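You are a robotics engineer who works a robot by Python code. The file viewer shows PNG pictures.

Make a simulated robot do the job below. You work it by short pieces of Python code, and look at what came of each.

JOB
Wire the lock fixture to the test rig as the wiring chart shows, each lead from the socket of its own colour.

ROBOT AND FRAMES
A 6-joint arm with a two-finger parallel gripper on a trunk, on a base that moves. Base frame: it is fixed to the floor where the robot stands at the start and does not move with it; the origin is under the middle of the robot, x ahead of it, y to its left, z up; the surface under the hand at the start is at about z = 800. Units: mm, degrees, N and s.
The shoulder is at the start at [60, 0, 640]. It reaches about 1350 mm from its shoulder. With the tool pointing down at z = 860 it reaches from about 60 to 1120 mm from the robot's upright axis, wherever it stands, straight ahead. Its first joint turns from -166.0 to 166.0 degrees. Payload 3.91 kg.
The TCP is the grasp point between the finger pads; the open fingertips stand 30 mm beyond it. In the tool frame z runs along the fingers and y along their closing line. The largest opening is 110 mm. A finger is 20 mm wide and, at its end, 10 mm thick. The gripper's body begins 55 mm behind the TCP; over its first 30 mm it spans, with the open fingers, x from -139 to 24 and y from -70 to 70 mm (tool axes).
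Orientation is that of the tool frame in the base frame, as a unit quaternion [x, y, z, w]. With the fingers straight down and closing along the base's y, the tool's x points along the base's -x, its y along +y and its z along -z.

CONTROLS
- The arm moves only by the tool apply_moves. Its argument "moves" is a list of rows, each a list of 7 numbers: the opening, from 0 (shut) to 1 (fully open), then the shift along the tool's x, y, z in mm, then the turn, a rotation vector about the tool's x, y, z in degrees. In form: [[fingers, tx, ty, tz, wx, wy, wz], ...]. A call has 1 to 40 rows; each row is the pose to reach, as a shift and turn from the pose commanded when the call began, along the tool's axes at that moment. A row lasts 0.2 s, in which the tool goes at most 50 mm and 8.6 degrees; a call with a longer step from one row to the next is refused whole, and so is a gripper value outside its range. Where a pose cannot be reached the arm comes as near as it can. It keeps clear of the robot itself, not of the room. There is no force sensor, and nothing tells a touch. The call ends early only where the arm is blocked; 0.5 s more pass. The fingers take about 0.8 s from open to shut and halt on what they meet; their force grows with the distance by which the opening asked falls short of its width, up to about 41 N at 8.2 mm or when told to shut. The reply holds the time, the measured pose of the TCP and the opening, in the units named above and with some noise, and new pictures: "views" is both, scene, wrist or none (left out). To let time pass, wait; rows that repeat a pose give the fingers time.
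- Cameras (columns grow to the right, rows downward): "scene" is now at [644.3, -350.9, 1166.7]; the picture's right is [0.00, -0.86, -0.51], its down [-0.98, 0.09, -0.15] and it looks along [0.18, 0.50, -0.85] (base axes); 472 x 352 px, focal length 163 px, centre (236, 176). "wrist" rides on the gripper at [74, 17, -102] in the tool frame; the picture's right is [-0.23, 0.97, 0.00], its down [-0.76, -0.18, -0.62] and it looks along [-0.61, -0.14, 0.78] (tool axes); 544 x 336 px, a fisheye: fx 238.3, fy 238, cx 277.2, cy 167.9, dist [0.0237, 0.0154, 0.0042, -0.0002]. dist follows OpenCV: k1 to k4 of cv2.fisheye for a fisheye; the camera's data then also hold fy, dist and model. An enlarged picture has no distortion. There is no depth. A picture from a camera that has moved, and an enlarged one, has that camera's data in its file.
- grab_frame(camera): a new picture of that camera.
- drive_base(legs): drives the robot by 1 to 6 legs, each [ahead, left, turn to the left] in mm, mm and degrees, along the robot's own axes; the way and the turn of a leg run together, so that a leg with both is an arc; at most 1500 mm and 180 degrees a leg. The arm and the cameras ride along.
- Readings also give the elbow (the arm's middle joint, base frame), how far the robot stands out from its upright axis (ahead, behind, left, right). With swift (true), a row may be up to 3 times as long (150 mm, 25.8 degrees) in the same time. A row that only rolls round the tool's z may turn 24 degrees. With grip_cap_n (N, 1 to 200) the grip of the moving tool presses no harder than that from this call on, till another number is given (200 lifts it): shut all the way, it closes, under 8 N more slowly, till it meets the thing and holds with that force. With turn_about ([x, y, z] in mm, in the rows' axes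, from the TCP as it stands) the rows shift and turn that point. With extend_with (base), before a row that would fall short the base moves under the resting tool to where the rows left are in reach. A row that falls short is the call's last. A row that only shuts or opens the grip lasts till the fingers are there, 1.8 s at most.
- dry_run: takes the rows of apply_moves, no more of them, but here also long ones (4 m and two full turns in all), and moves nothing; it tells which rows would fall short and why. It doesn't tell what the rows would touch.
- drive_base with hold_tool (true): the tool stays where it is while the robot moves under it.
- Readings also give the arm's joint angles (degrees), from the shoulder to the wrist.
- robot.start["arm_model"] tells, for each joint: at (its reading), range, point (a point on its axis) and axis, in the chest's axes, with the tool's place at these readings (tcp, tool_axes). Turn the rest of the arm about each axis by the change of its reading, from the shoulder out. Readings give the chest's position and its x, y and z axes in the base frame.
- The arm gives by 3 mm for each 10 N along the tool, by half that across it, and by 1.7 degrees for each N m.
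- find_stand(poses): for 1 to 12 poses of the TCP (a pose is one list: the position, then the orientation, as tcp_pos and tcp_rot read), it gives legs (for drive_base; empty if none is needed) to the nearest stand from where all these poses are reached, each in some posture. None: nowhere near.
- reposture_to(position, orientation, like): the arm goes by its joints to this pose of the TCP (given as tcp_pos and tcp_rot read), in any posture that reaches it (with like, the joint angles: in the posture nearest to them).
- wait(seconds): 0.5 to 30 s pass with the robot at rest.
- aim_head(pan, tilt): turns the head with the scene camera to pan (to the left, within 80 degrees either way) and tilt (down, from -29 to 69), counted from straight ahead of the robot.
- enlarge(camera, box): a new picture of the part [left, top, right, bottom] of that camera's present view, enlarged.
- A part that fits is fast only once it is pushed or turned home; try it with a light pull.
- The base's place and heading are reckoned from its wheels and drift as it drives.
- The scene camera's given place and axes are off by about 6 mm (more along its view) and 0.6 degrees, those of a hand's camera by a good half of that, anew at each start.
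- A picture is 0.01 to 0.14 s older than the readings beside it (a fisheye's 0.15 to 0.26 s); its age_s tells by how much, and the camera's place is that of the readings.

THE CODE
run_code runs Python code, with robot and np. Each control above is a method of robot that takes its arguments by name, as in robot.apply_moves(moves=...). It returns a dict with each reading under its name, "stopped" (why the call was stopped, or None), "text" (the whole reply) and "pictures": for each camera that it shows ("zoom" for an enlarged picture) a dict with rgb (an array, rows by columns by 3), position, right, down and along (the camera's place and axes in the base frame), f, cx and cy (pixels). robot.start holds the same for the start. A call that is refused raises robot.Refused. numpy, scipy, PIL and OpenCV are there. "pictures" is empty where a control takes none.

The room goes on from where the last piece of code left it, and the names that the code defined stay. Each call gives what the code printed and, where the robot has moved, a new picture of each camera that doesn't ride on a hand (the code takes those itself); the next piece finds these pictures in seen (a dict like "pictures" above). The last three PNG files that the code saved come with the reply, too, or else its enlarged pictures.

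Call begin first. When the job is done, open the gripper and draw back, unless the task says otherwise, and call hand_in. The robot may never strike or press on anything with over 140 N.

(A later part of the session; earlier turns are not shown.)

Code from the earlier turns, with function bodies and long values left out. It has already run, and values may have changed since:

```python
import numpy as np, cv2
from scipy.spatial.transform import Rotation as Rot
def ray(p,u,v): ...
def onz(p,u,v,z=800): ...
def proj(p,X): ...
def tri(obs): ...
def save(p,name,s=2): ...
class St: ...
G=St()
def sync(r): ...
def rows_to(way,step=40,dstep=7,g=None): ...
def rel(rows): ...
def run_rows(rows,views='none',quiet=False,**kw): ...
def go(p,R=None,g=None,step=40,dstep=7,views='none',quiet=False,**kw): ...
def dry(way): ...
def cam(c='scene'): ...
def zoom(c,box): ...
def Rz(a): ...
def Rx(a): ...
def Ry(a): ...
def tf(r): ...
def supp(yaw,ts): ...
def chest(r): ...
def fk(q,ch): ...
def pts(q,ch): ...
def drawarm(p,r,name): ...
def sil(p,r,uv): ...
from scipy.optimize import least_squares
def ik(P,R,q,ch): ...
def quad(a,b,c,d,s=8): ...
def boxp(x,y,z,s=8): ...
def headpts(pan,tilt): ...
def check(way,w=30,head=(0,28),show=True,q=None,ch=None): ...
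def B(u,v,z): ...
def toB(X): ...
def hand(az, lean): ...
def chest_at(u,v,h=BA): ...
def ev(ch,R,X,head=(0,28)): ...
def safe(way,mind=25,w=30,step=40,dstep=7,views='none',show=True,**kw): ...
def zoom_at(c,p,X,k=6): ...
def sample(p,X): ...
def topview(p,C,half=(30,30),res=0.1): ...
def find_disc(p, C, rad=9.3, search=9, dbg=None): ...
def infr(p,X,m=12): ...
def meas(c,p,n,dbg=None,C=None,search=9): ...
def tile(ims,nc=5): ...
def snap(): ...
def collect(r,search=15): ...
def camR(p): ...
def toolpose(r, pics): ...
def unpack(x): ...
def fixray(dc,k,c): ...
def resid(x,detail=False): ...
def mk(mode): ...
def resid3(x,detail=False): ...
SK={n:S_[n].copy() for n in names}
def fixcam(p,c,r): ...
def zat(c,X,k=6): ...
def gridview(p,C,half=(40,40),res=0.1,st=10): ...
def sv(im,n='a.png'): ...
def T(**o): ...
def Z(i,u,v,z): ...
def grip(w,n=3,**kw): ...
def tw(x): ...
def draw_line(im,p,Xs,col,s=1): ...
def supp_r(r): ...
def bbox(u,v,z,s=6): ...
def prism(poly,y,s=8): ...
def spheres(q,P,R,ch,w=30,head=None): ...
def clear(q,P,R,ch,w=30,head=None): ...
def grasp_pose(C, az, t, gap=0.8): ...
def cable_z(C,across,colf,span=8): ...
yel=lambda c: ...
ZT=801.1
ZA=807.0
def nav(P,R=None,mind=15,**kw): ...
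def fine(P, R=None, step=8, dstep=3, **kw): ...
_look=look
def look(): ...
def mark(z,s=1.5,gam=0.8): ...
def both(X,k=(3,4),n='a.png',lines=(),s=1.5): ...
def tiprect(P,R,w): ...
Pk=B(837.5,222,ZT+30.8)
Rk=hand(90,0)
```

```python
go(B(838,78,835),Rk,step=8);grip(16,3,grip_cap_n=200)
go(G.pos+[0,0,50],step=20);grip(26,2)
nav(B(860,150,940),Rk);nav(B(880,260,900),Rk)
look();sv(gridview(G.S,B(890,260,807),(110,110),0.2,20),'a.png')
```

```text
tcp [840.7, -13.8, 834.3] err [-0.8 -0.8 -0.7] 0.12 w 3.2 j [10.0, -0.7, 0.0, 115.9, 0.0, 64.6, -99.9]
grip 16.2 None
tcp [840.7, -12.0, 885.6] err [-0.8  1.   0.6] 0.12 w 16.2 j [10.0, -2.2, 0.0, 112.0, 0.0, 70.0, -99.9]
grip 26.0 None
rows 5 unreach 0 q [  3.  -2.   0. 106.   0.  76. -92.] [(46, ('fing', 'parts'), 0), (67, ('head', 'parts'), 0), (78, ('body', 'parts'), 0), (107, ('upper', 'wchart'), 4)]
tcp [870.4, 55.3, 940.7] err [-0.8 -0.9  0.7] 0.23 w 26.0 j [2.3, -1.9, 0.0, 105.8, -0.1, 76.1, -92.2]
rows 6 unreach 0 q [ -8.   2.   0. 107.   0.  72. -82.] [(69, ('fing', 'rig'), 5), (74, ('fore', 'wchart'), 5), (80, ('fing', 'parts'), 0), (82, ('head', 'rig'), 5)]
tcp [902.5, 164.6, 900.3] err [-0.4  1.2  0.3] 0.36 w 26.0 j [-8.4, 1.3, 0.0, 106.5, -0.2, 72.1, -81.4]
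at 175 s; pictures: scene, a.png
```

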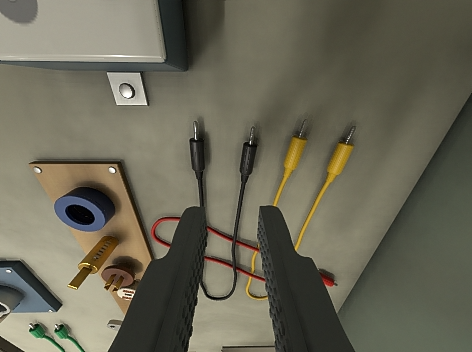

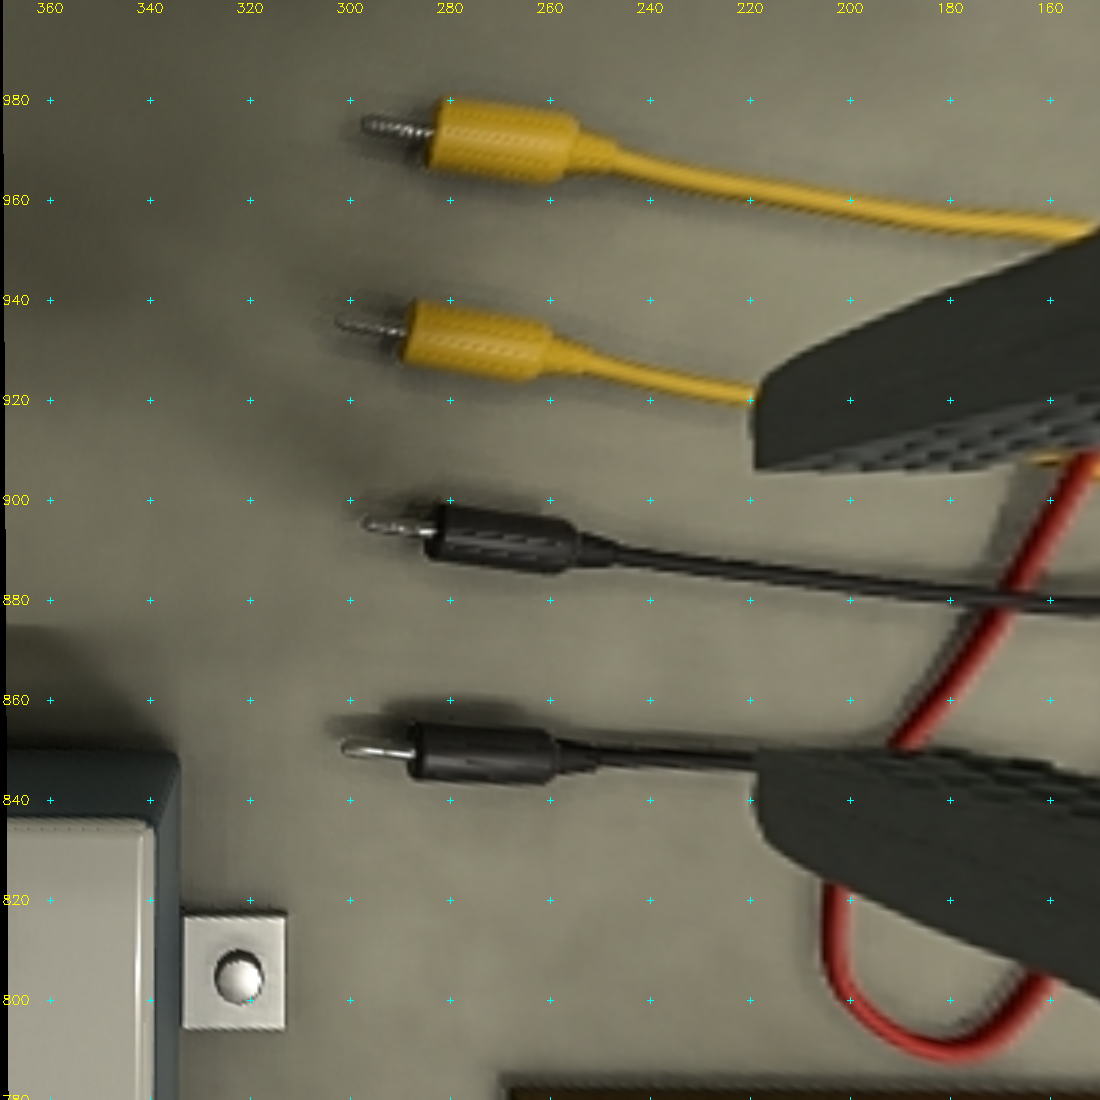

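```python
PM=dict(rp=1.75,lp=15.0,rb=5.85,lb=40.0,lc=42.0,rc=4.6,r1=3.9,r2=2.7,le=51.0)
def basis(d):
    a=np.cross(d,[0.3,0.5,0.8]);a/=np.linalg.norm(a);return a,np.cross(d,a)
def ring(T,d,s,r,n=48):
    a,b=basis(d);th=np.linspace(0,2*np.pi,n,endpoint=False);N=np.outer(np.cos(th),a)+np.outer(np.sin(th),b);return T-d*s+N*r,N
def silpts(T,d,o,M=None):
    # T pin tip, d unit direction toward the tip; returns points, outward normals, part
    M=M or PM;out=[]
    def side(s0,s1,r0,r1,part,st=1.0):
        k=(r1-r0)/(s1-s0)
        for s in np.arange(s0,s1+1e-6,st):
            c=T-d*s;r=r0+k*(s-s0);w=o-c;ax=w@d;e=w-ax*d;D=np.linalg.norm(e);e/=D;g=np.cross(d,e);cs=(r-k*ax)/D
            if abs(cs)>=1: continue
            for sg in (1,-1):
                N=e*cs+g*sg*np.sqrt(1-cs*cs);n=N+k*d;out.append((c+N*r,n/np.linalg.norm(n),part))
    side(M['rp']+1,M['lp']-.5,M['rp'],M['rp'],0,0.7);side(M['lp']+1,M['lb']-1,M['rb'],M['rb'],1);side(M['lc']+1,M['le']-1,M['r1']-(M['r1']-M['r2'])/9,M['r2']+(M['r1']-M['r2'])/9,2)
    c=T-d*M['rp'];v=(c-o)/np.linalg.norm(c-o);a,b=basis(v)
    for th in np.linspace(0,2*np.pi,24,endpoint=False):
        n=a*np.cos(th)+b*np.sin(th)
        if n@d>0.05: out.append((c+n*M['rp'],n,0))
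    def rim(s,r,k0,k1,part):
        X,N=ring(T,d,s,r)
        for x,n in zip(X,N):
            n0=k0[0]*n+k0[1]*d;n1=k1[0]*n+k1[1]*d;f0=n0@(o-x);f1=n1@(o-x)
            if f0*f1<0:
                m=n0*abs(f1)+n1*abs(f0);out.append((x,m/np.linalg.norm(m),part))
    rim(M['lp'],M['rb'],(0,1),(1,0),1);kc=(M['rb']-M['rc'])/(M['lc']-M['lb'])
    rim(M['lb'],M['rb'],(1,0),(1,-kc),1);rim(M['lc'],M['rc'],(1,-kc),(0,-1),1)
    return np.array([x[0] for x in out]),np.array([x[1] for x in out]),np.array([x[2] for x in out])
def hullmask(z,Xs,m):
    uv=proj(z,Xs);cv2.fillConvexPoly(m,cv2.convexHull(np.clip(uv,-5000,5000).astype(np.int32)),1);return m
def fingmask(z,w):
    m=np.zeros(z['rgb'].shape[:2],np.uint8);P,R=z['tool']
    for sg in (1,-1):
        for xs,ys,zs_ in (([-10.3,10.3],[w/2-.2,w/2+11],[0,30.3]),([-11,11],[w/2-.2,w/2+20],[-25,9])):
            hullmask(z,P+R.apply([[x,sg*y,q] for x in xs for y in ys for q in zs_]),m)
    return m
def vis(z,T,d,w,M=None):
    M=M or PM
    X,N,part=silpts(T,d,z['position'],M);uv=proj(z,X);H,W=z['rgb'].shape[:2]
    ok=(uv[:,0]>6)&(uv[:,0]<W-6)&(uv[:,1]>6)&(uv[:,1]<H-6);iu=np.clip(uv.astype(int),0,[W-1,H-1])
    parts=[[(1,M['rp']),(M['lp'],M['rp'])],[(M['lp'],M['rb']),(M['lb'],M['rb']),(M['lc'],M['rc'])],[(M['lc'],M['r1']),(M['le'],M['r2']),(M['le']+8,2.5)]]
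    for i,pp in enumerate(parts):
        m=cv2.dilate(hullmask(z,np.vstack([ring(T,d,s,r)[0] for s,r in pp]),np.zeros((H,W),np.uint8)),np.ones((7,7),np.uint8))
        ok&=~((m[iu[:,1],iu[:,0]]>0)&(part!=i))
    ok&=cv2.dilate(fingmask(z,w),np.ones((7,7),np.uint8))[iu[:,1],iu[:,0]]==0
    return X[ok],N[ok],part[ok]
from scipy.ndimage import gaussian_filter1d
def fitplug(zs,T,d,w,ranges=(2.0,1.2,0.6,0.4),M=None,name='a.png',extra=()):
    T=np.array(T,float);d=np.array(d,float)/np.linalg.norm(d)
    for rg in ranges:
        Xs=[];Ns=[];Os=[];Ws=[]
        for z in zs:
            X,N,part=vis(z,T,d,w,M)
            if len(X)==0: continue
            t=np.arange(-rg-.3,rg+.3,0.04)
            v=np.sqrt(sample(z,X[:,None]+N[:,None]*t[None,:,None])+5)
            g=np.linalg.norm(gaussian_filter1d(v,3,axis=1,order=1,mode='nearest'),axis=2)*np.exp(-(t/(1.5*rg))**2)
            j=g.argmax(1);st=g.max(1);k=(np.abs(t[j])<rg)&(st>0.02)
            Xs.append(X[k]);Ns.append(N[k]);Os.append(t[j][k]);Ws.append(np.minimum(1,st[k]/0.08))
        X,N,O,Wt=map(np.concatenate,(Xs,Ns,Os,Ws));c=T-d*15;a,b=basis(d)
        def rs(x):
            om=a*x[3]+b*x[4];return np.r_[Wt*(((x[:3]+np.cross(om,X-c))*N).sum(1)-O),x[:3]*0.02,x[3:]*1.0]
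        f=least_squares(rs,np.zeros(5),loss='cauchy',f_scale=max(0.12,rg/5));Q=Rot.from_rotvec(a*f.x[3]+b*f.x[4])
        d=Q.apply(d);T=c+f.x[:3]+d*15
    if name:
        ims=[]
        for z in zs:
            sc=1.7 if z['c']=='scene' else 1.2;im=mark(z,sc,0.7)
            for u in proj(z,vis(z,T,d,w,M)[0])*sc-0.5: cv2.circle(im,(int(u[0]*16),int(u[1]*16)),20,(255,0,255),-1,cv2.LINE_AA,4)
            for L,col in extra: draw_line(im,z,L,col,sc)
            ims.append(im)
        sv(tile(ims,2),name)
    print('fit n',len(O),'med',np.median(np.abs(f.fun[:-5])).round(3),'bias',np.median(O).round(2))
    return T,d
def azv(az): return B(np.cos(np.radians(az)),np.sin(np.radians(az)),0)
def azof(d): b=toB(d);return np.degrees(np.arctan2(b[1],b[0]))
T,d=B(850.5,302,807),azv(88)
P,R,c=grasp_pose(T-d*32,88,80)
nav(P+[0,0,35],R);look()
zs=[zat('scene',T-d*22,3.5),zat('wrist',T-d*22,5)]
T,d=fitplug(zs,T,d,26);print(toB(T).round(2),azof(d),d[2])
```

```text
rows 3 unreach 0 q [ -6.  -1.   0. 113.  11.  67. -86.] [(49, ('body', 'parts'), 2), (52, ('fing', 'parts'), 2), (52, ('fore', 'wchart'), 2), (53, ('fing', 'rig'), 2)]
tcp [873.2, 172.3, 868.1] err [ 0.3  0.2 -0.1] 0.26 w 26.0 j [-5.7, -1.2, 0.0, 113.1, 10.9, 66.8, -86.5]
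fit n 231 med 0.106 bias -0.06
[852.28 301.86 806.9 ] 87.78910411722815 -0.005253872128588304
at 176 s; pictures: scene, a.png
```

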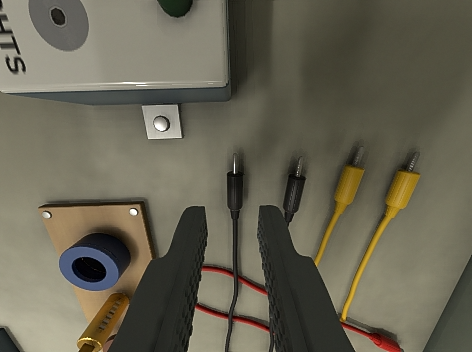

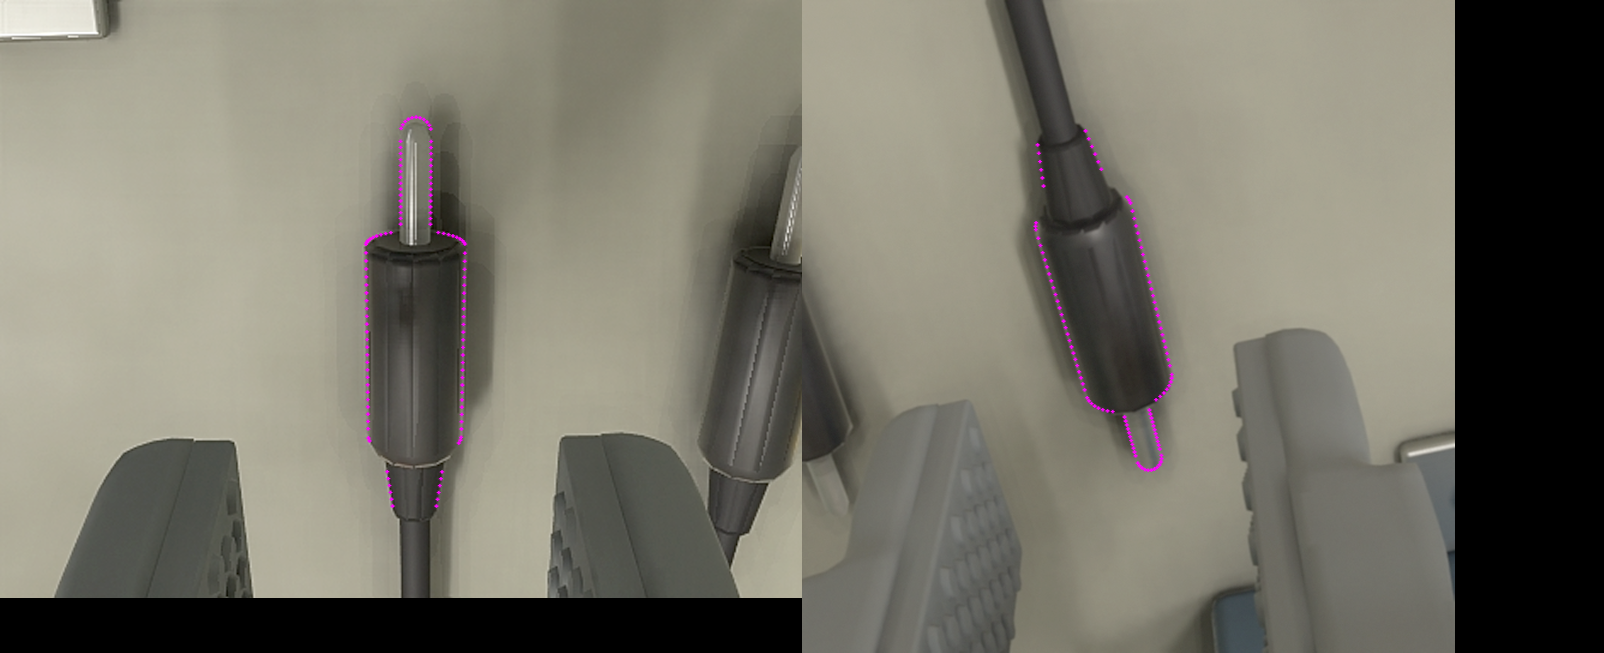

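```python
def pick(T,d,t=80,s=30.5,gap=0.9,cap=20):
    global ZA,ZT
    za,zt=ZA,ZT;C=T-d*s;ZA=C[2];ZT=C[2]-5.9
    P,R,c=grasp_pose(C,azof(d),t,gap);ZA,ZT=za,zt
    fine(P+[0,0,12],R,step=10,quiet=True);fine(P,R,step=5)
    r=grip(0,7,grip_cap_n=cap)
    G.Tt=R.inv().apply(T-P);G.dt=R.inv().apply(d);G.ct=c
def inhand(name='a.png',ranges=(2.0,1.2,0.6,0.4),k=(3,5)):
    look();T,d=tw(G.Tt),G.Rm.apply(G.dt)
    zs=[zat('scene',T-d*15,k[0]),zat('wrist',T-d*15,k[1])];G.zs=zs
    T,d=fitplug(zs,T,d,G.last['grip_width'],ranges=ranges,name=name)
    G.Tt=G.Rm.inv().apply(T-G.P);G.dt=G.Rm.inv().apply(d)
    print('tip in tool',G.Tt.round(2),'dir',G.dt.round(3),'alpha',round(np.degrees(np.arctan2(-G.dt[0],G.dt[2])),1),'w',G.last['grip_width'],'tip bench',toB(T).round(1))
pick(T,d)
print(G.Tt,G.dt)
go(G.pos+[0,0,40],step=10)
inhand()
```

```text
tcp [873.1, 172.7, 833.2] err [-1.6 -0.2 -0.1] 0.35 w 26.0 j [-5.7, 0.0, 0.0, 115.6, 11.2, 63.2, -86.7]
grip 10.6 None
[-3.00083960e+01  1.03737380e-14  3.21401417e+01] [-9.83881836e-01  2.28620756e-16  1.78819835e-01]
tcp [874.4, 172.4, 873.4] err [-0.3 -0.5  0.1] 0.28 w 10.6 j [-5.8, -1.2, 0.0, 112.5, 10.8, 67.5, -85.7]
fit n 90 med 0.059 bias -0.02
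tip in tool [-30.29   0.25  30.99] dir [-0.989  0.002  0.151] alpha 81.3 w 10.6 tip bench [851.9 301.1 848.3]
at 182 s; pictures: scene, a.png
```

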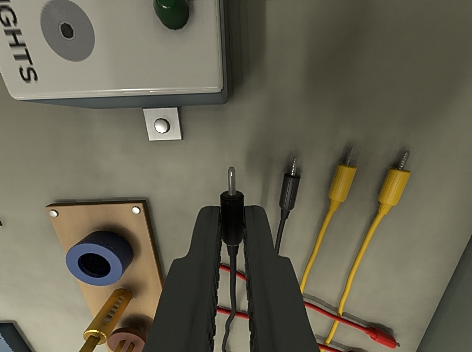

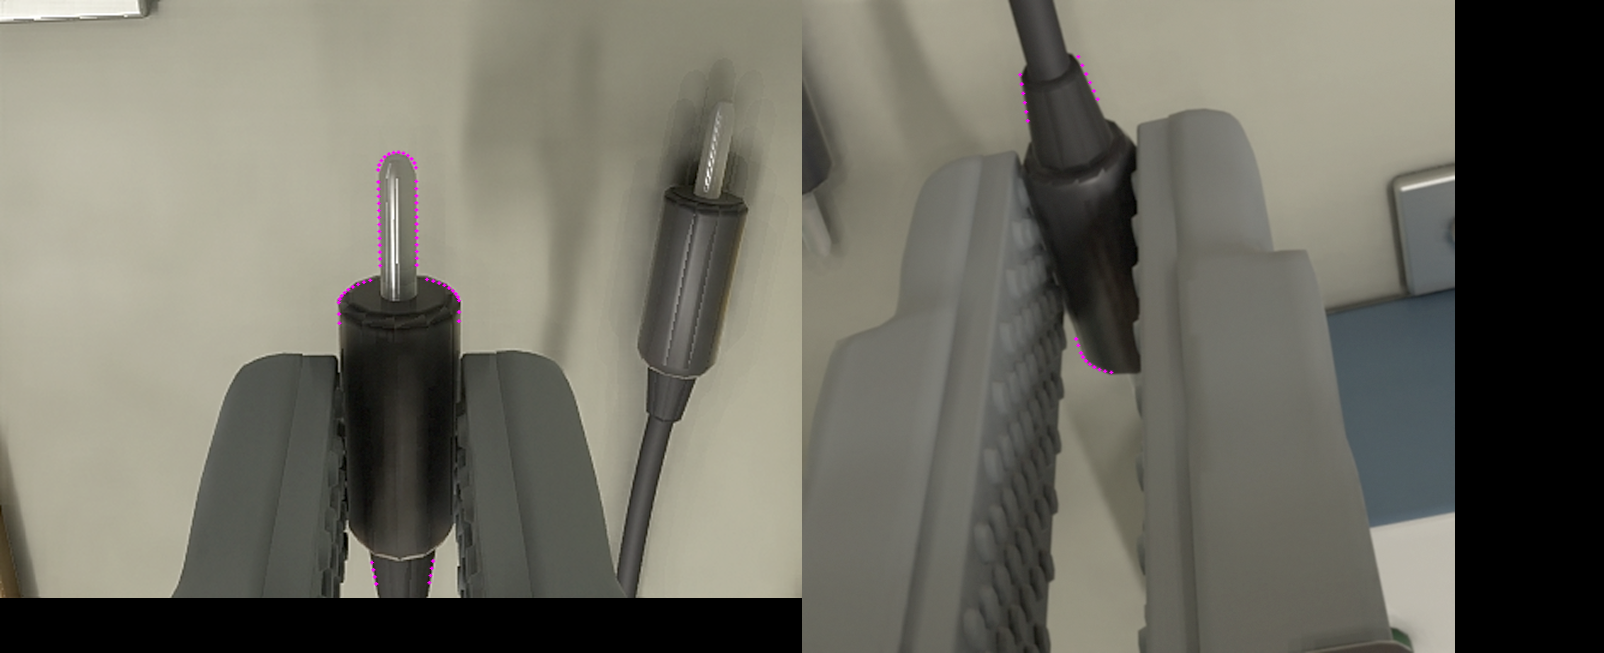

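```python
def alpha(): return np.degrees(np.arctan2(-G.dt[0],G.dt[2]))
def pivot_pose(Sw,az,lam,phi,L,c):
    n=azv(az);R=hand(az,lam);ph=np.radians(phi)
    C=Sw+L*(-np.sin(ph)*n+np.cos(ph)*np.array([0,0,1.]));return C-R.apply(c),R
def contact_c():
    s=np.arange(15.5,40,0.1);X=G.Tt-np.outer(s,G.dt);m=(np.abs(X[:,0])<9.7)&(X[:,2]<29.7)
    return X[m].mean(0),s[m].mean(),np.ptp(s[m])
c,sc,ln=contact_c();L0=sc-1.75;print(c,sc,ln)
Sw=B(825,333.8-1.75,838.5);lam0=15
P,R=pivot_pose(Sw,90,lam0,alpha()-lam0,L0,c)
nav(P-azv(90)*15+[0,0,10],R,step=15);nav(P-azv(90)*4,R,step=8,mind=5)
inhand()
z=zat('scene',B(825,334,830),3)
ln_=[([B(790,333.8,zz),B(850,333.8,zz)],(255,255,0)) for zz in (801.1,846)]
im=mark(z,2)
for L,col in ln_: draw_line(im,z,L,col,2)
sv(im,'b.png')
```

```text
[-0.24215577  0.17590576 26.4076224 ] 30.399999999999945 18.999999999999932
rows 6 unreach 0 q [-18.  -1.   0. 112. -15.  75. -67.] [(36, ('fing', 'rig'), 5), (44, ('fore', 'wchart'), 5), (44, ('head', 'rig'), 5), (57, ('body', 'parts'), 0)]
tcp [851.4, 205.6, 886.3] err [-1.1 -1.   0.7] 0.21 w 10.6 j [-18.2, -1.3, 0.0, 111.7, -14.7, 74.7, -67.1]
rows 1 unreach 0 q [-19.  -0.   0. 112. -15.  74. -66.] [(22, ('fing', 'rig'), 0), (34, ('head', 'rig'), 0), (39, ('fore', 'wchart'), 0), (58, ('fing', 'parts'), 0)]
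tcp [852.9, 218.6, 875.4] err [-0.8  1.1 -0.2] 0.21 w 10.6 j [-19.3, -0.7, 0.0, 112.2, -14.6, 73.9, -65.8]
fit n 86 med 0.046 bias -0.02
tip in tool [-30.35   0.3   31.72] dir [-0.984  0.003  0.179] alpha 79.7 w 10.6 tip bench [823.9 330.9 836.7]
at 185 s; pictures: scene, a.png, b.png
```

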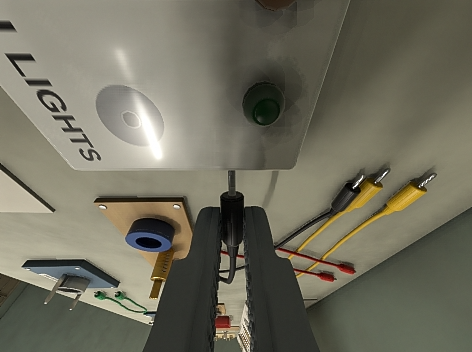

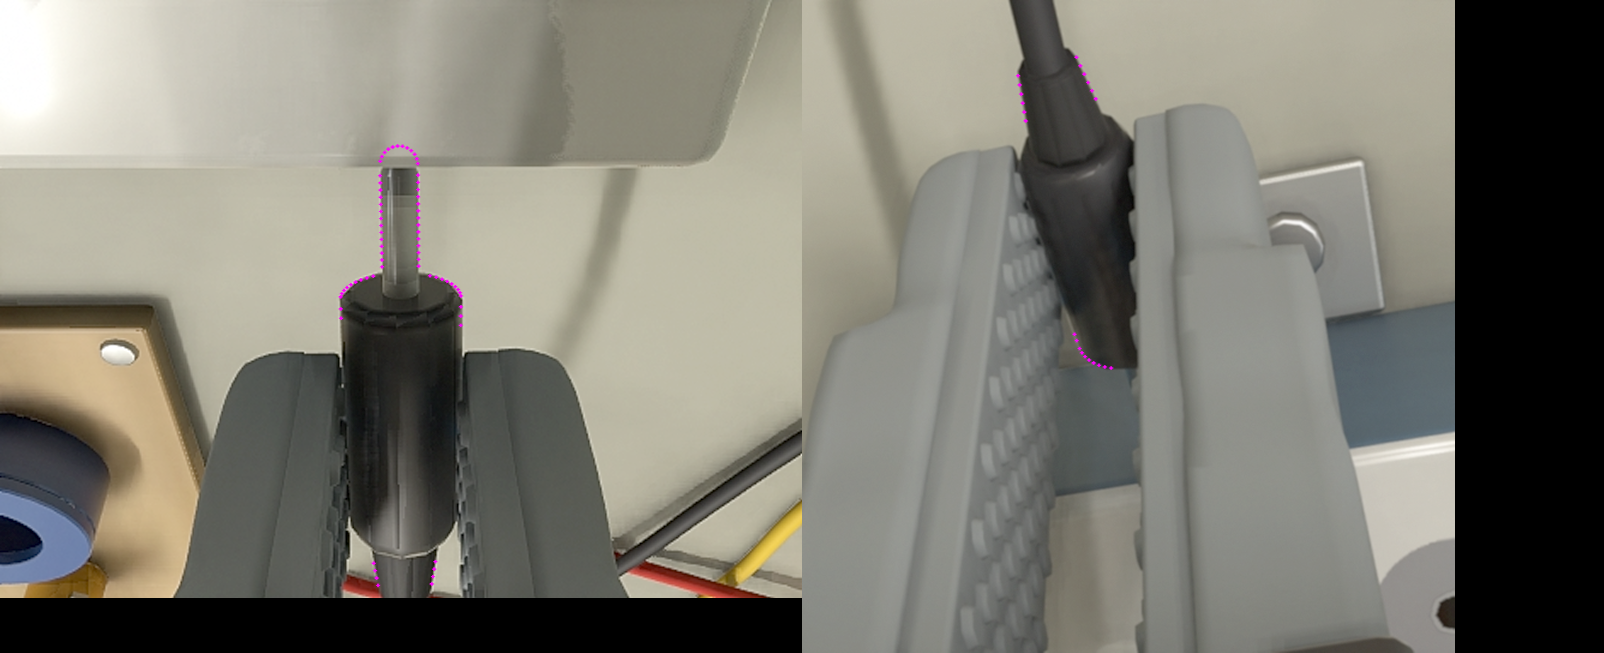

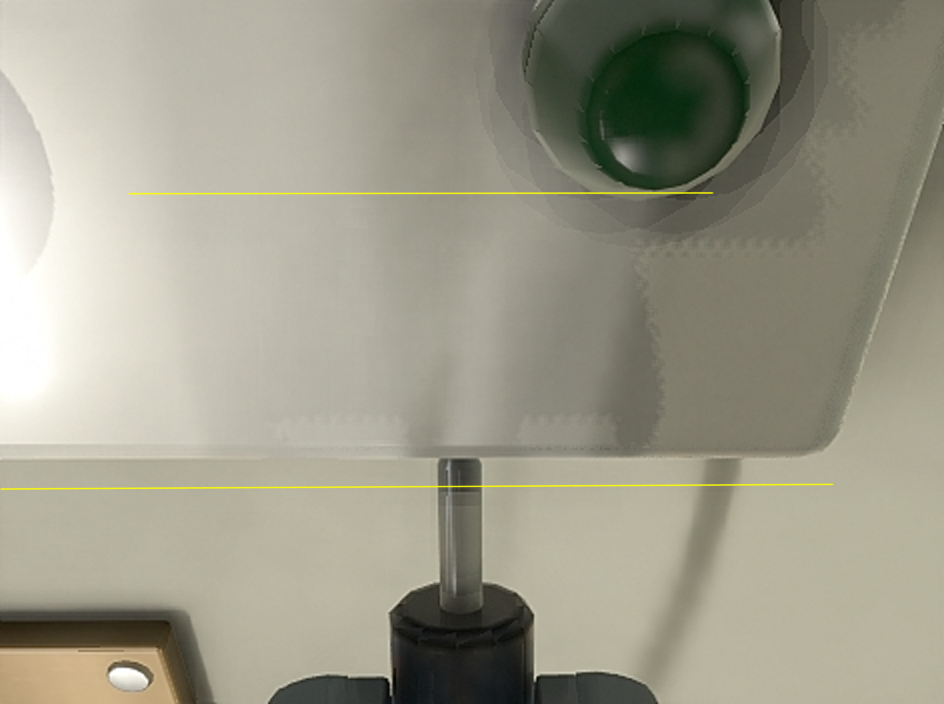

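```python
zw=G.zs[1]
for u,v,zz in [(1450,301,801.1),(1335,317,801.1),(1450,434,844.5),(1360,446,844.5)]:
    print(toB(onz(zw,(u-802)/1.2,(v)/1.2,zz)).round(2))
def meas2(c,n,search=4,dbg=None):
    C=SK[n];p=G.S if c=='scene' else G.W
    if not infr(p,C): return None
    uv=proj(p,C+np.array([[14,0,0],[-14,0,0],[0,14,0],[0,-14,0]]));ext=uv.max(0)-uv.min(0);H,W=p['rgb'].shape[:2]
    z=zat(c,C,max(1.2,min(6,W/ext[0],H/ext[1])));f=find_disc(z,C,rad=9.55,search=search,dbg=dbg)
    return None if f is None else (z,f)
for c in ('scene','wrist'):
    m=meas2(c,'LIGHTS')
    if m: print(c,toB(m[1][0]-SK['LIGHTS']).round(2),m[1][1:])
print(toB(onz(z,460/2,458/2,845.5)))
```

```text
[784.06 336.28 801.1 ]
[800.12 335.56 801.1 ]
[791.   335.88 844.5 ]
[801.04 335.48 844.5 ]
scene [-1.45  2.45  0.  ] (np.float64(9.72092352019994), np.int64(99))
wrist [-1.32  2.86  0.  ] (np.float64(9.629766605492094), np.int64(63))
[824.12814736 335.96090873 845.5       ]
at 185 s; pictures: 440_zoom.png, 441_zoom.png
```

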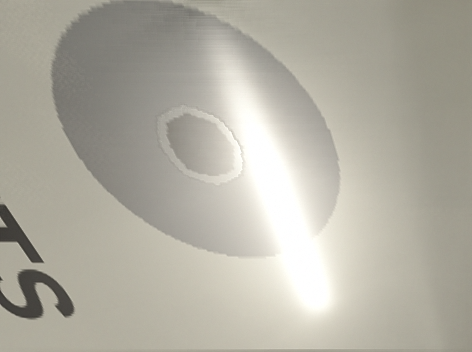

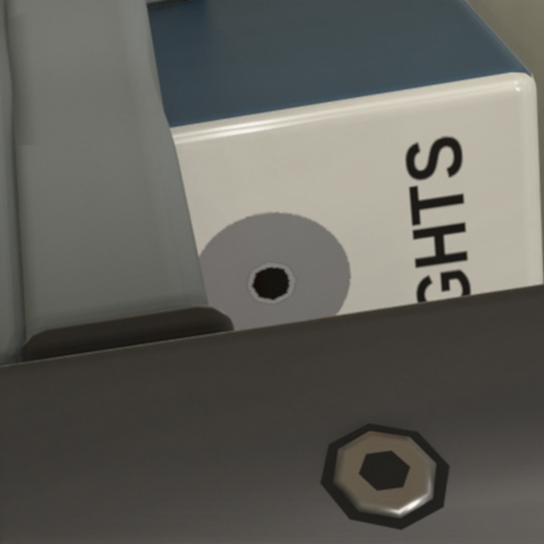

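```python
def cmdpose(P,R): return G.Pc+(np.array(P)-G.P), R*G.Rm.inv()*G.Rc
def pivot(Sw,az,lam0,lam1,phi1,shrink=1.5,pen=0.6,cap=6,stepdeg=3.5):
    c,sc,ln=contact_c();L0=sc-1.75;phi0=alpha()-lam0;n=int(np.ceil(abs(phi0-phi1)/stepdeg))
    way=[pivot_pose(Sw,az,lam0+(lam1-lam0)*i/n,phi0+(phi1-phi0)*i/n,L0-pen-shrink*i/n,c) for i in range(n+1)]
    grip(0,3,grip_cap_n=cap)
    run_rows(rows_to([cmdpose(*w) for w in way],2,3))
    a1=np.radians(phi1+lam1);G.dt=np.array([-np.sin(a1),0,np.cos(a1)]);G.Tt=c+G.dt*(sc-pen-shrink)
Sw=B(824,335.6-1.75,838)
pivot(Sw,90,15,12,35,shrink=1.2)
print(G.Tt,G.dt)
inhand(ranges=(3,2,1.2,0.6,0.4))
```

```text
grip 10.6 None
tcp [853.0, 230.3, 885.9] err [-2.1 -1.  -0.4] 0.33 w 11.4 j [-19.7, -0.9, 0.0, 111.1, -12.2, 74.4, -66.2]
[-21.34110365   0.19955006  45.81793296] [-0.7313537   0.          0.68199836]
fit n 82 med 0.057 bias -0.02
tip in tool [-22.2    0.15  45.95] dir [-0.792  0.001  0.61 ] alpha 52.4 w 11.3 tip bench [822.9 333.2 836.6]
at 188 s; pictures: scene, a.png
```

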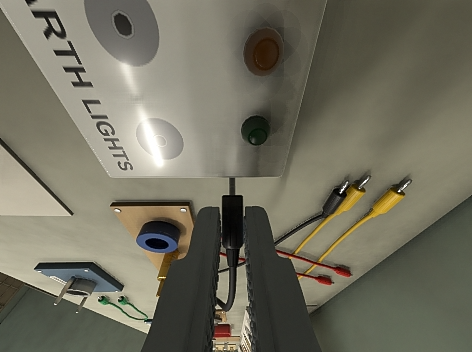

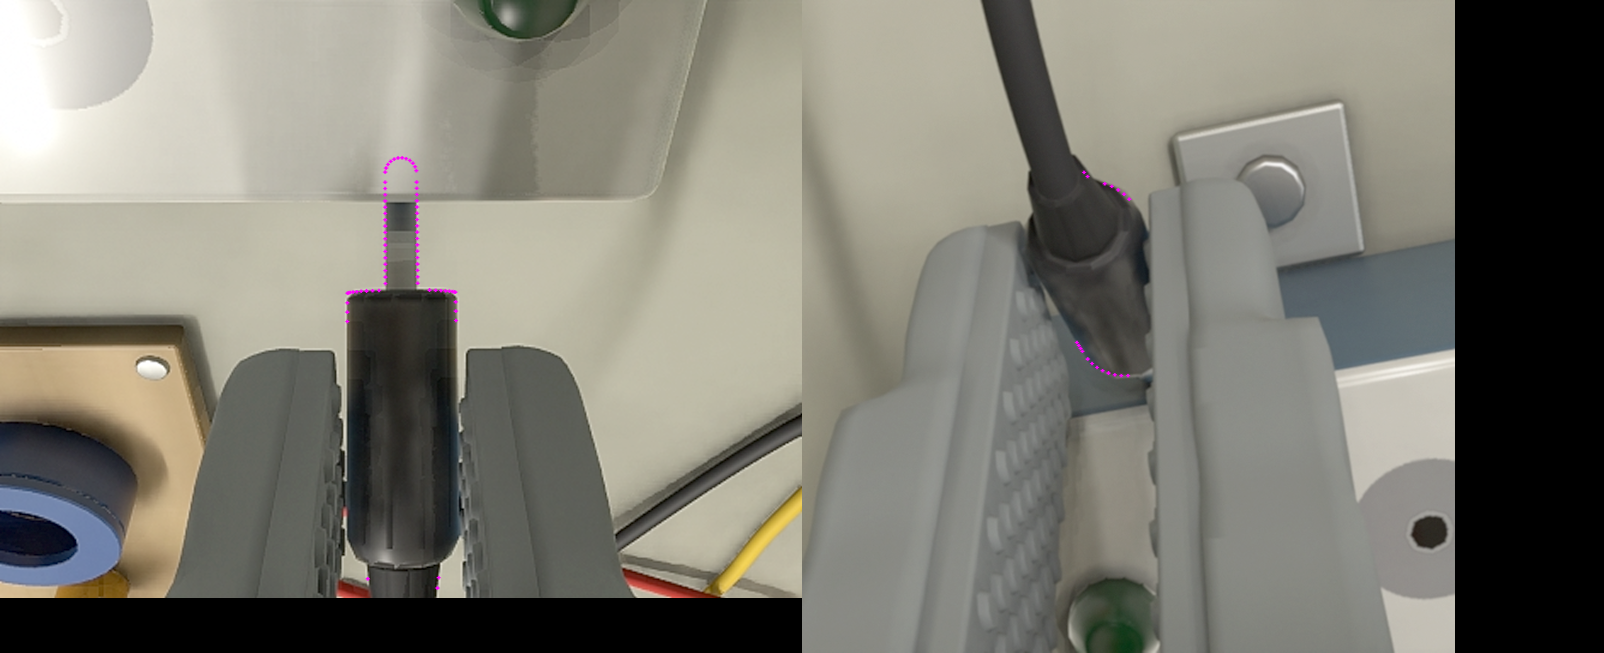

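```python
def rings(zs,T,d,name='a.png'):
    ims=[]
    for z in zs:
        sc=1.7 if z['c']=='scene' else 1.2;im=mark(z,sc,0.6)
        for s,r in ((PM['rp'],PM['rp']),(PM['lp'],PM['rb']),(PM['lc'],PM['rc']),(PM['le'],PM['r2'])):
            for u in proj(z,ring(T,d,s,r,24)[0])*sc-0.5: cv2.circle(im,(int(u[0]*16),int(u[1]*16)),20,(255,0,255),-1,cv2.LINE_AA,4)
        ims.append(im)
    sv(tile(ims,2),name)
rings(G.zs,tw(G.Tt),G.Rm.apply(G.dt),'a.png')
rings(G.zs,tw([-21.3,0.2,45.8]),G.Rm.apply([-0.731,0,0.682]),'b.png')
```

```text
at 188 s; pictures: a.png, b.png
```

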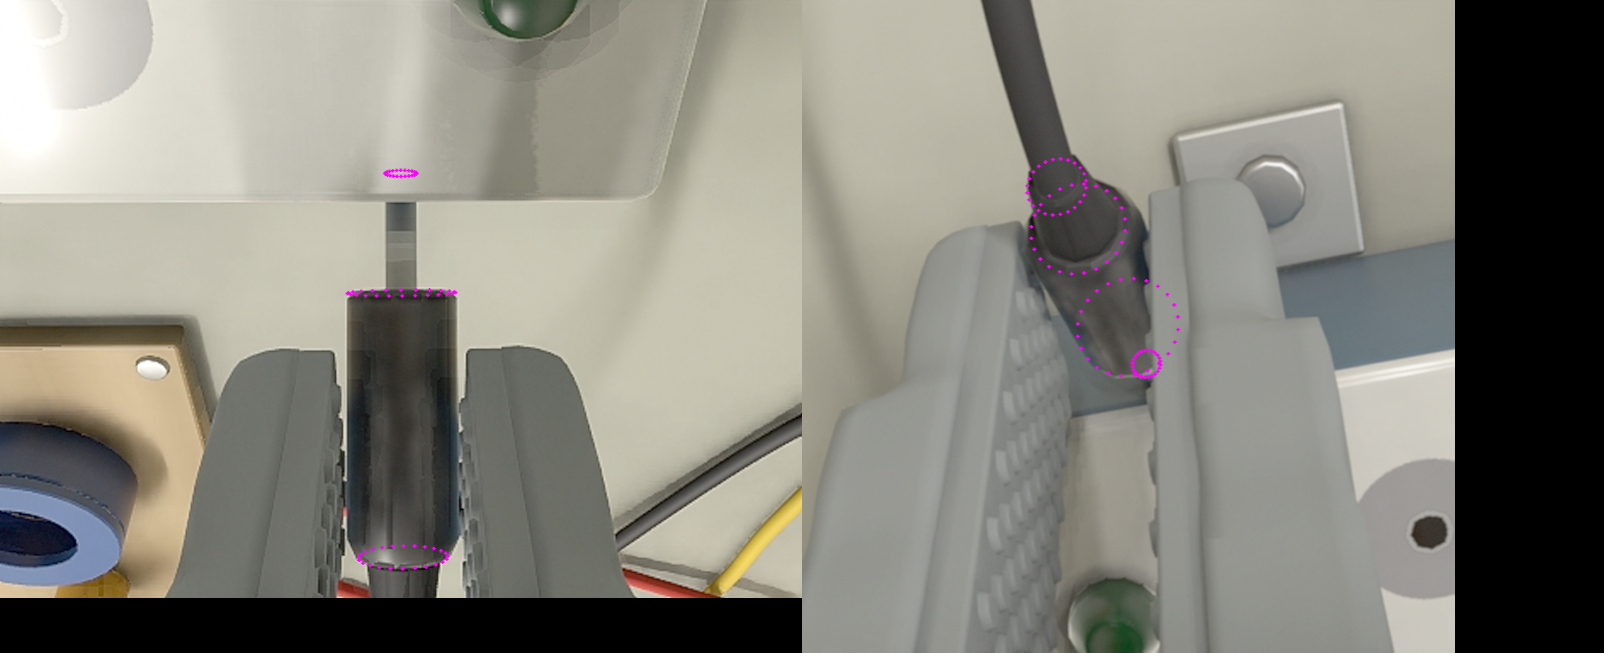

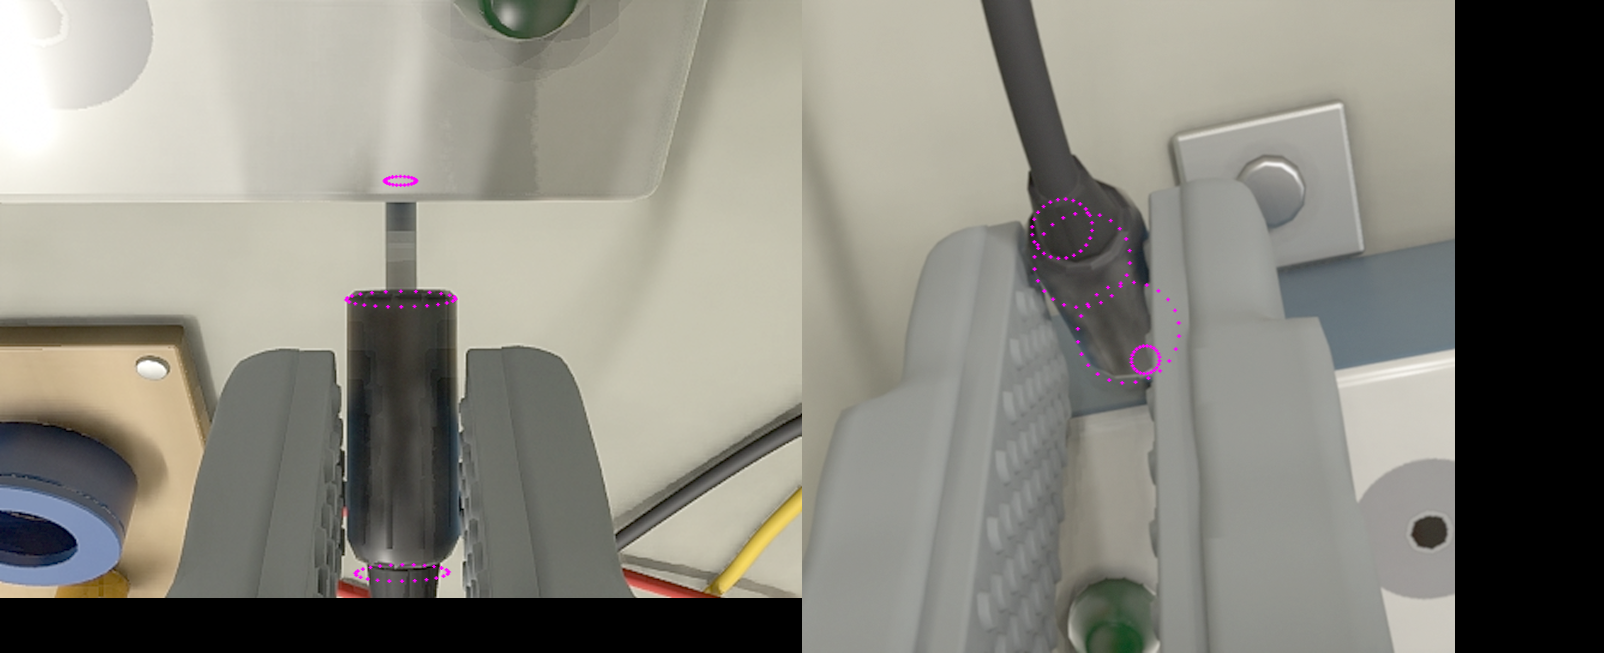

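```python
Sw=tw(G.Tt-G.dt*1.75);print(toB(Sw),contact_c())
pivot(Sw,90,12,4,-2,shrink=1.0,pen=0.3)
print(G.Tt,G.dt)
go(G.pos-azv(90)*12+[0,0,15],step=5);grip(0,3,grip_cap_n=20)
inhand(ranges=(5,3,2,1.2,0.6,0.4));print(contact_c())
rings(G.zs,tw(G.Tt),G.Rm.apply(G.dt),'b.png')
```

```text
[822.8680885  332.09467296 837.90275356] (array([ 4.17635145,  0.13545878, 25.62849975]), np.float64(33.29999999999993), np.float64(13.199999999999953))
grip 11.3 None
tcp [855.5, 248.3, 892.8] err [-1.5 -0.6 -0.7] 0.35 w 11.4 j [-18.6, -1.5, 0.0, 110.4, -4.1, 72.4, -69.8]
[ 3.05956755  0.13545878 57.60900621] [-0.0348995   0.          0.99939083]
tcp [854.4, 237.6, 908.8] err [-1.3  0.6  0.3] 0.23 w 11.3 j [-17.5, -2.2, 0.0, 109.6, -3.8, 73.8, -71.1]
grip 11.1 None
fit n 74 med 0.056 bias -0.06
tip in tool [ 3.86 -0.   59.02] dir [-0.078 -0.006  0.997] alpha 4.4 w 11.1 tip bench [824.6 320.6 850.6]
(array([ 6.55361043,  0.2133934 , 24.42901774]), np.float64(34.69999999999993), np.float64(10.399999999999963))
at 194 s; pictures: scene, a.png, b.png
```

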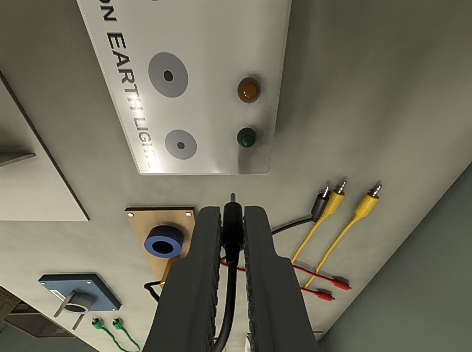

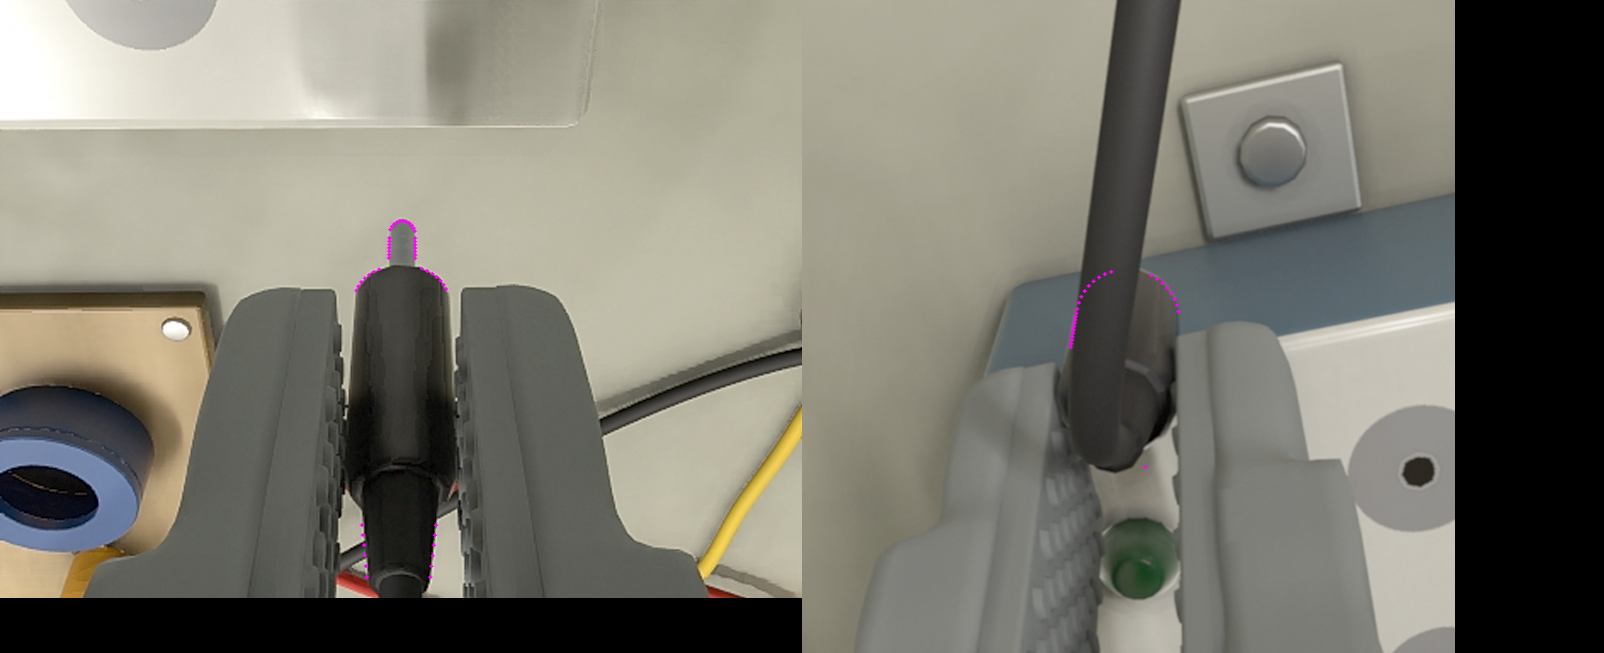

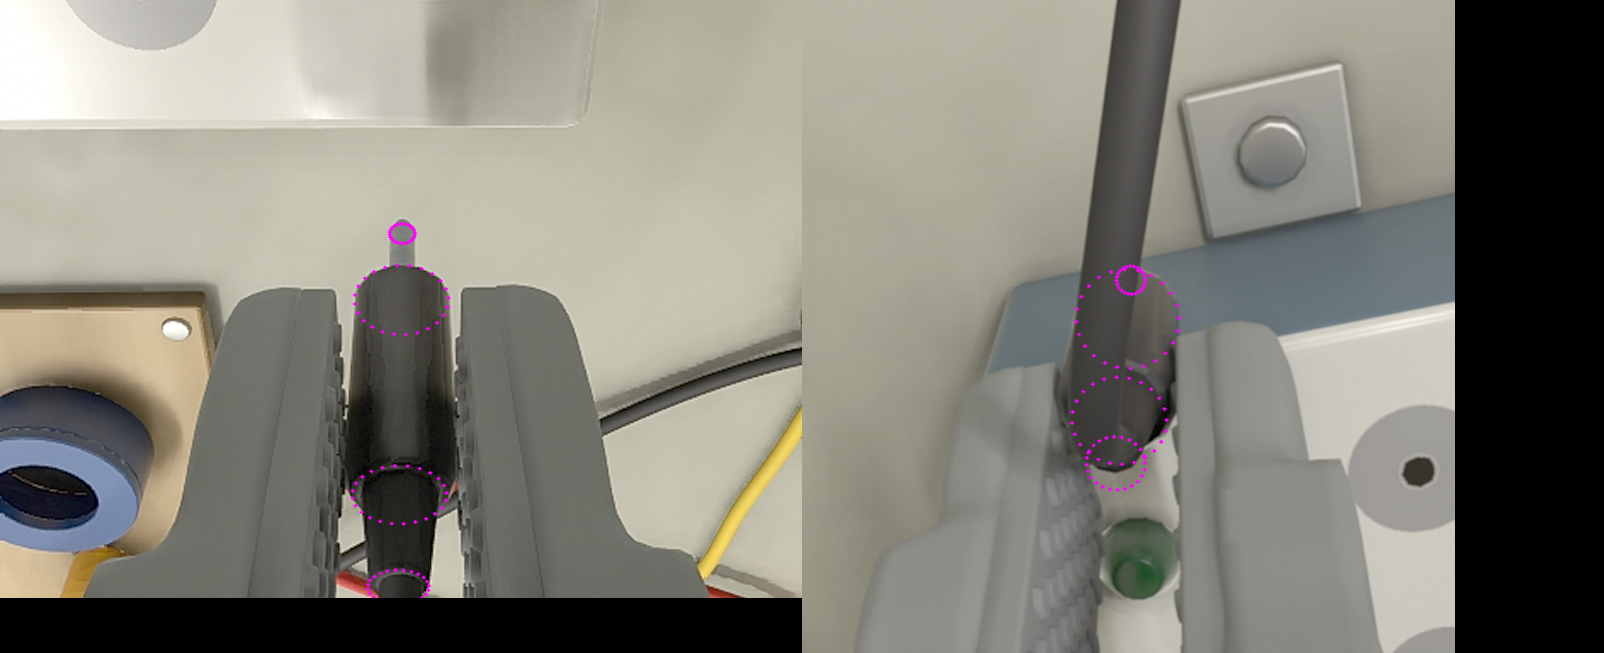

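```python
save(G.W,'a.png',2)
z=fixcam(zoom('scene',[90,210,280,352]),'scene',G.last);save(z,'b.png',2)
```

```text
at 194 s; pictures: a.png, b.png
```

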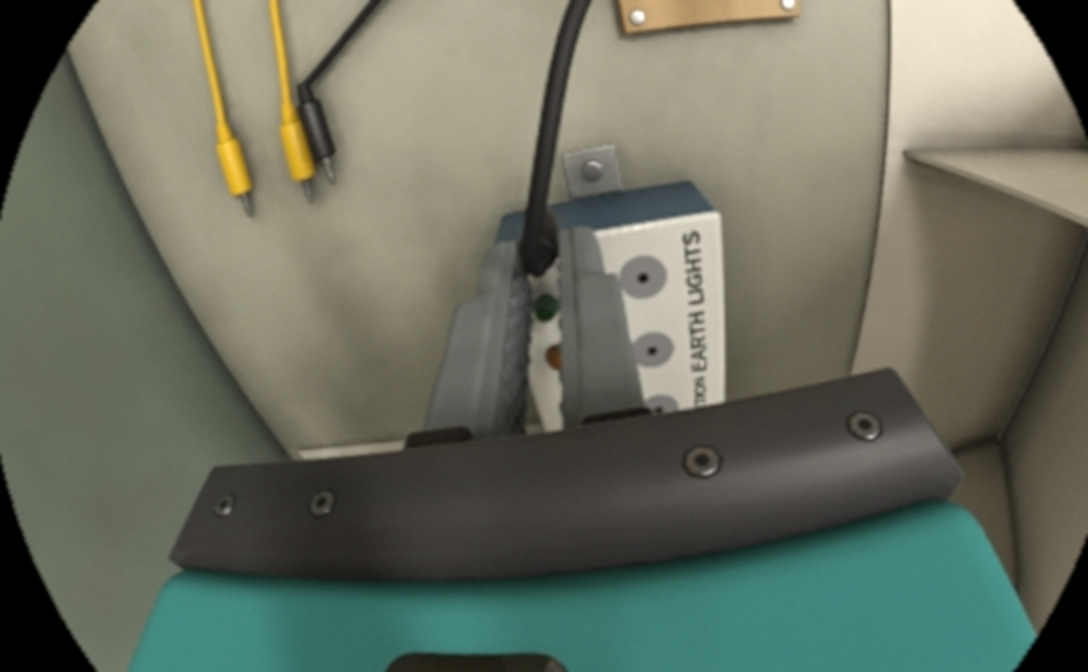

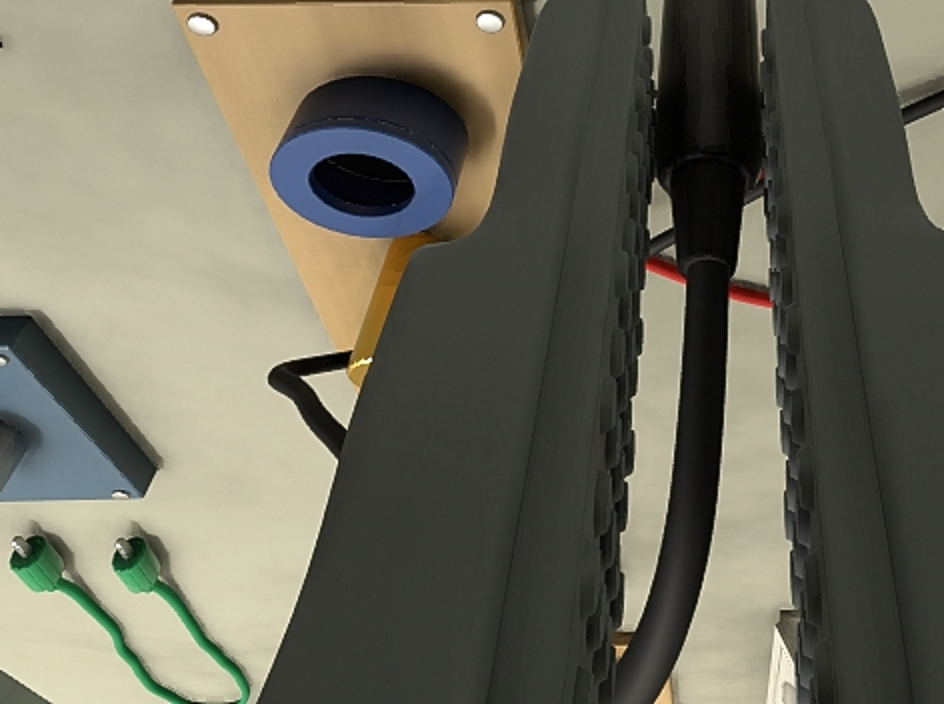

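```python
nav(B(830,318,960),hand(90,30),step=10,dstep=4)
look();save(G.S,'a.png',2.5);save(G.W,'b.png',2)
```

```text
rows 6 unreach 0 q [-24.   1.   0. 104. -27.  89. -62.] [(38, ('fing', 'rig'), 0), (66, ('fore', 'wchart'), 0), (80, ('head', 'ichart'), 5), (85, ('fing', 'parts'), 0)]
tcp [858.2, 227.6, 959.6] err [-1.3  1.1 -0.4] 0.17 w 11.1 j [-24.6, 0.4, 0.0, 104.1, -27.1, 89.0, -61.4]
at 197 s; pictures: scene, a.png, b.png
```

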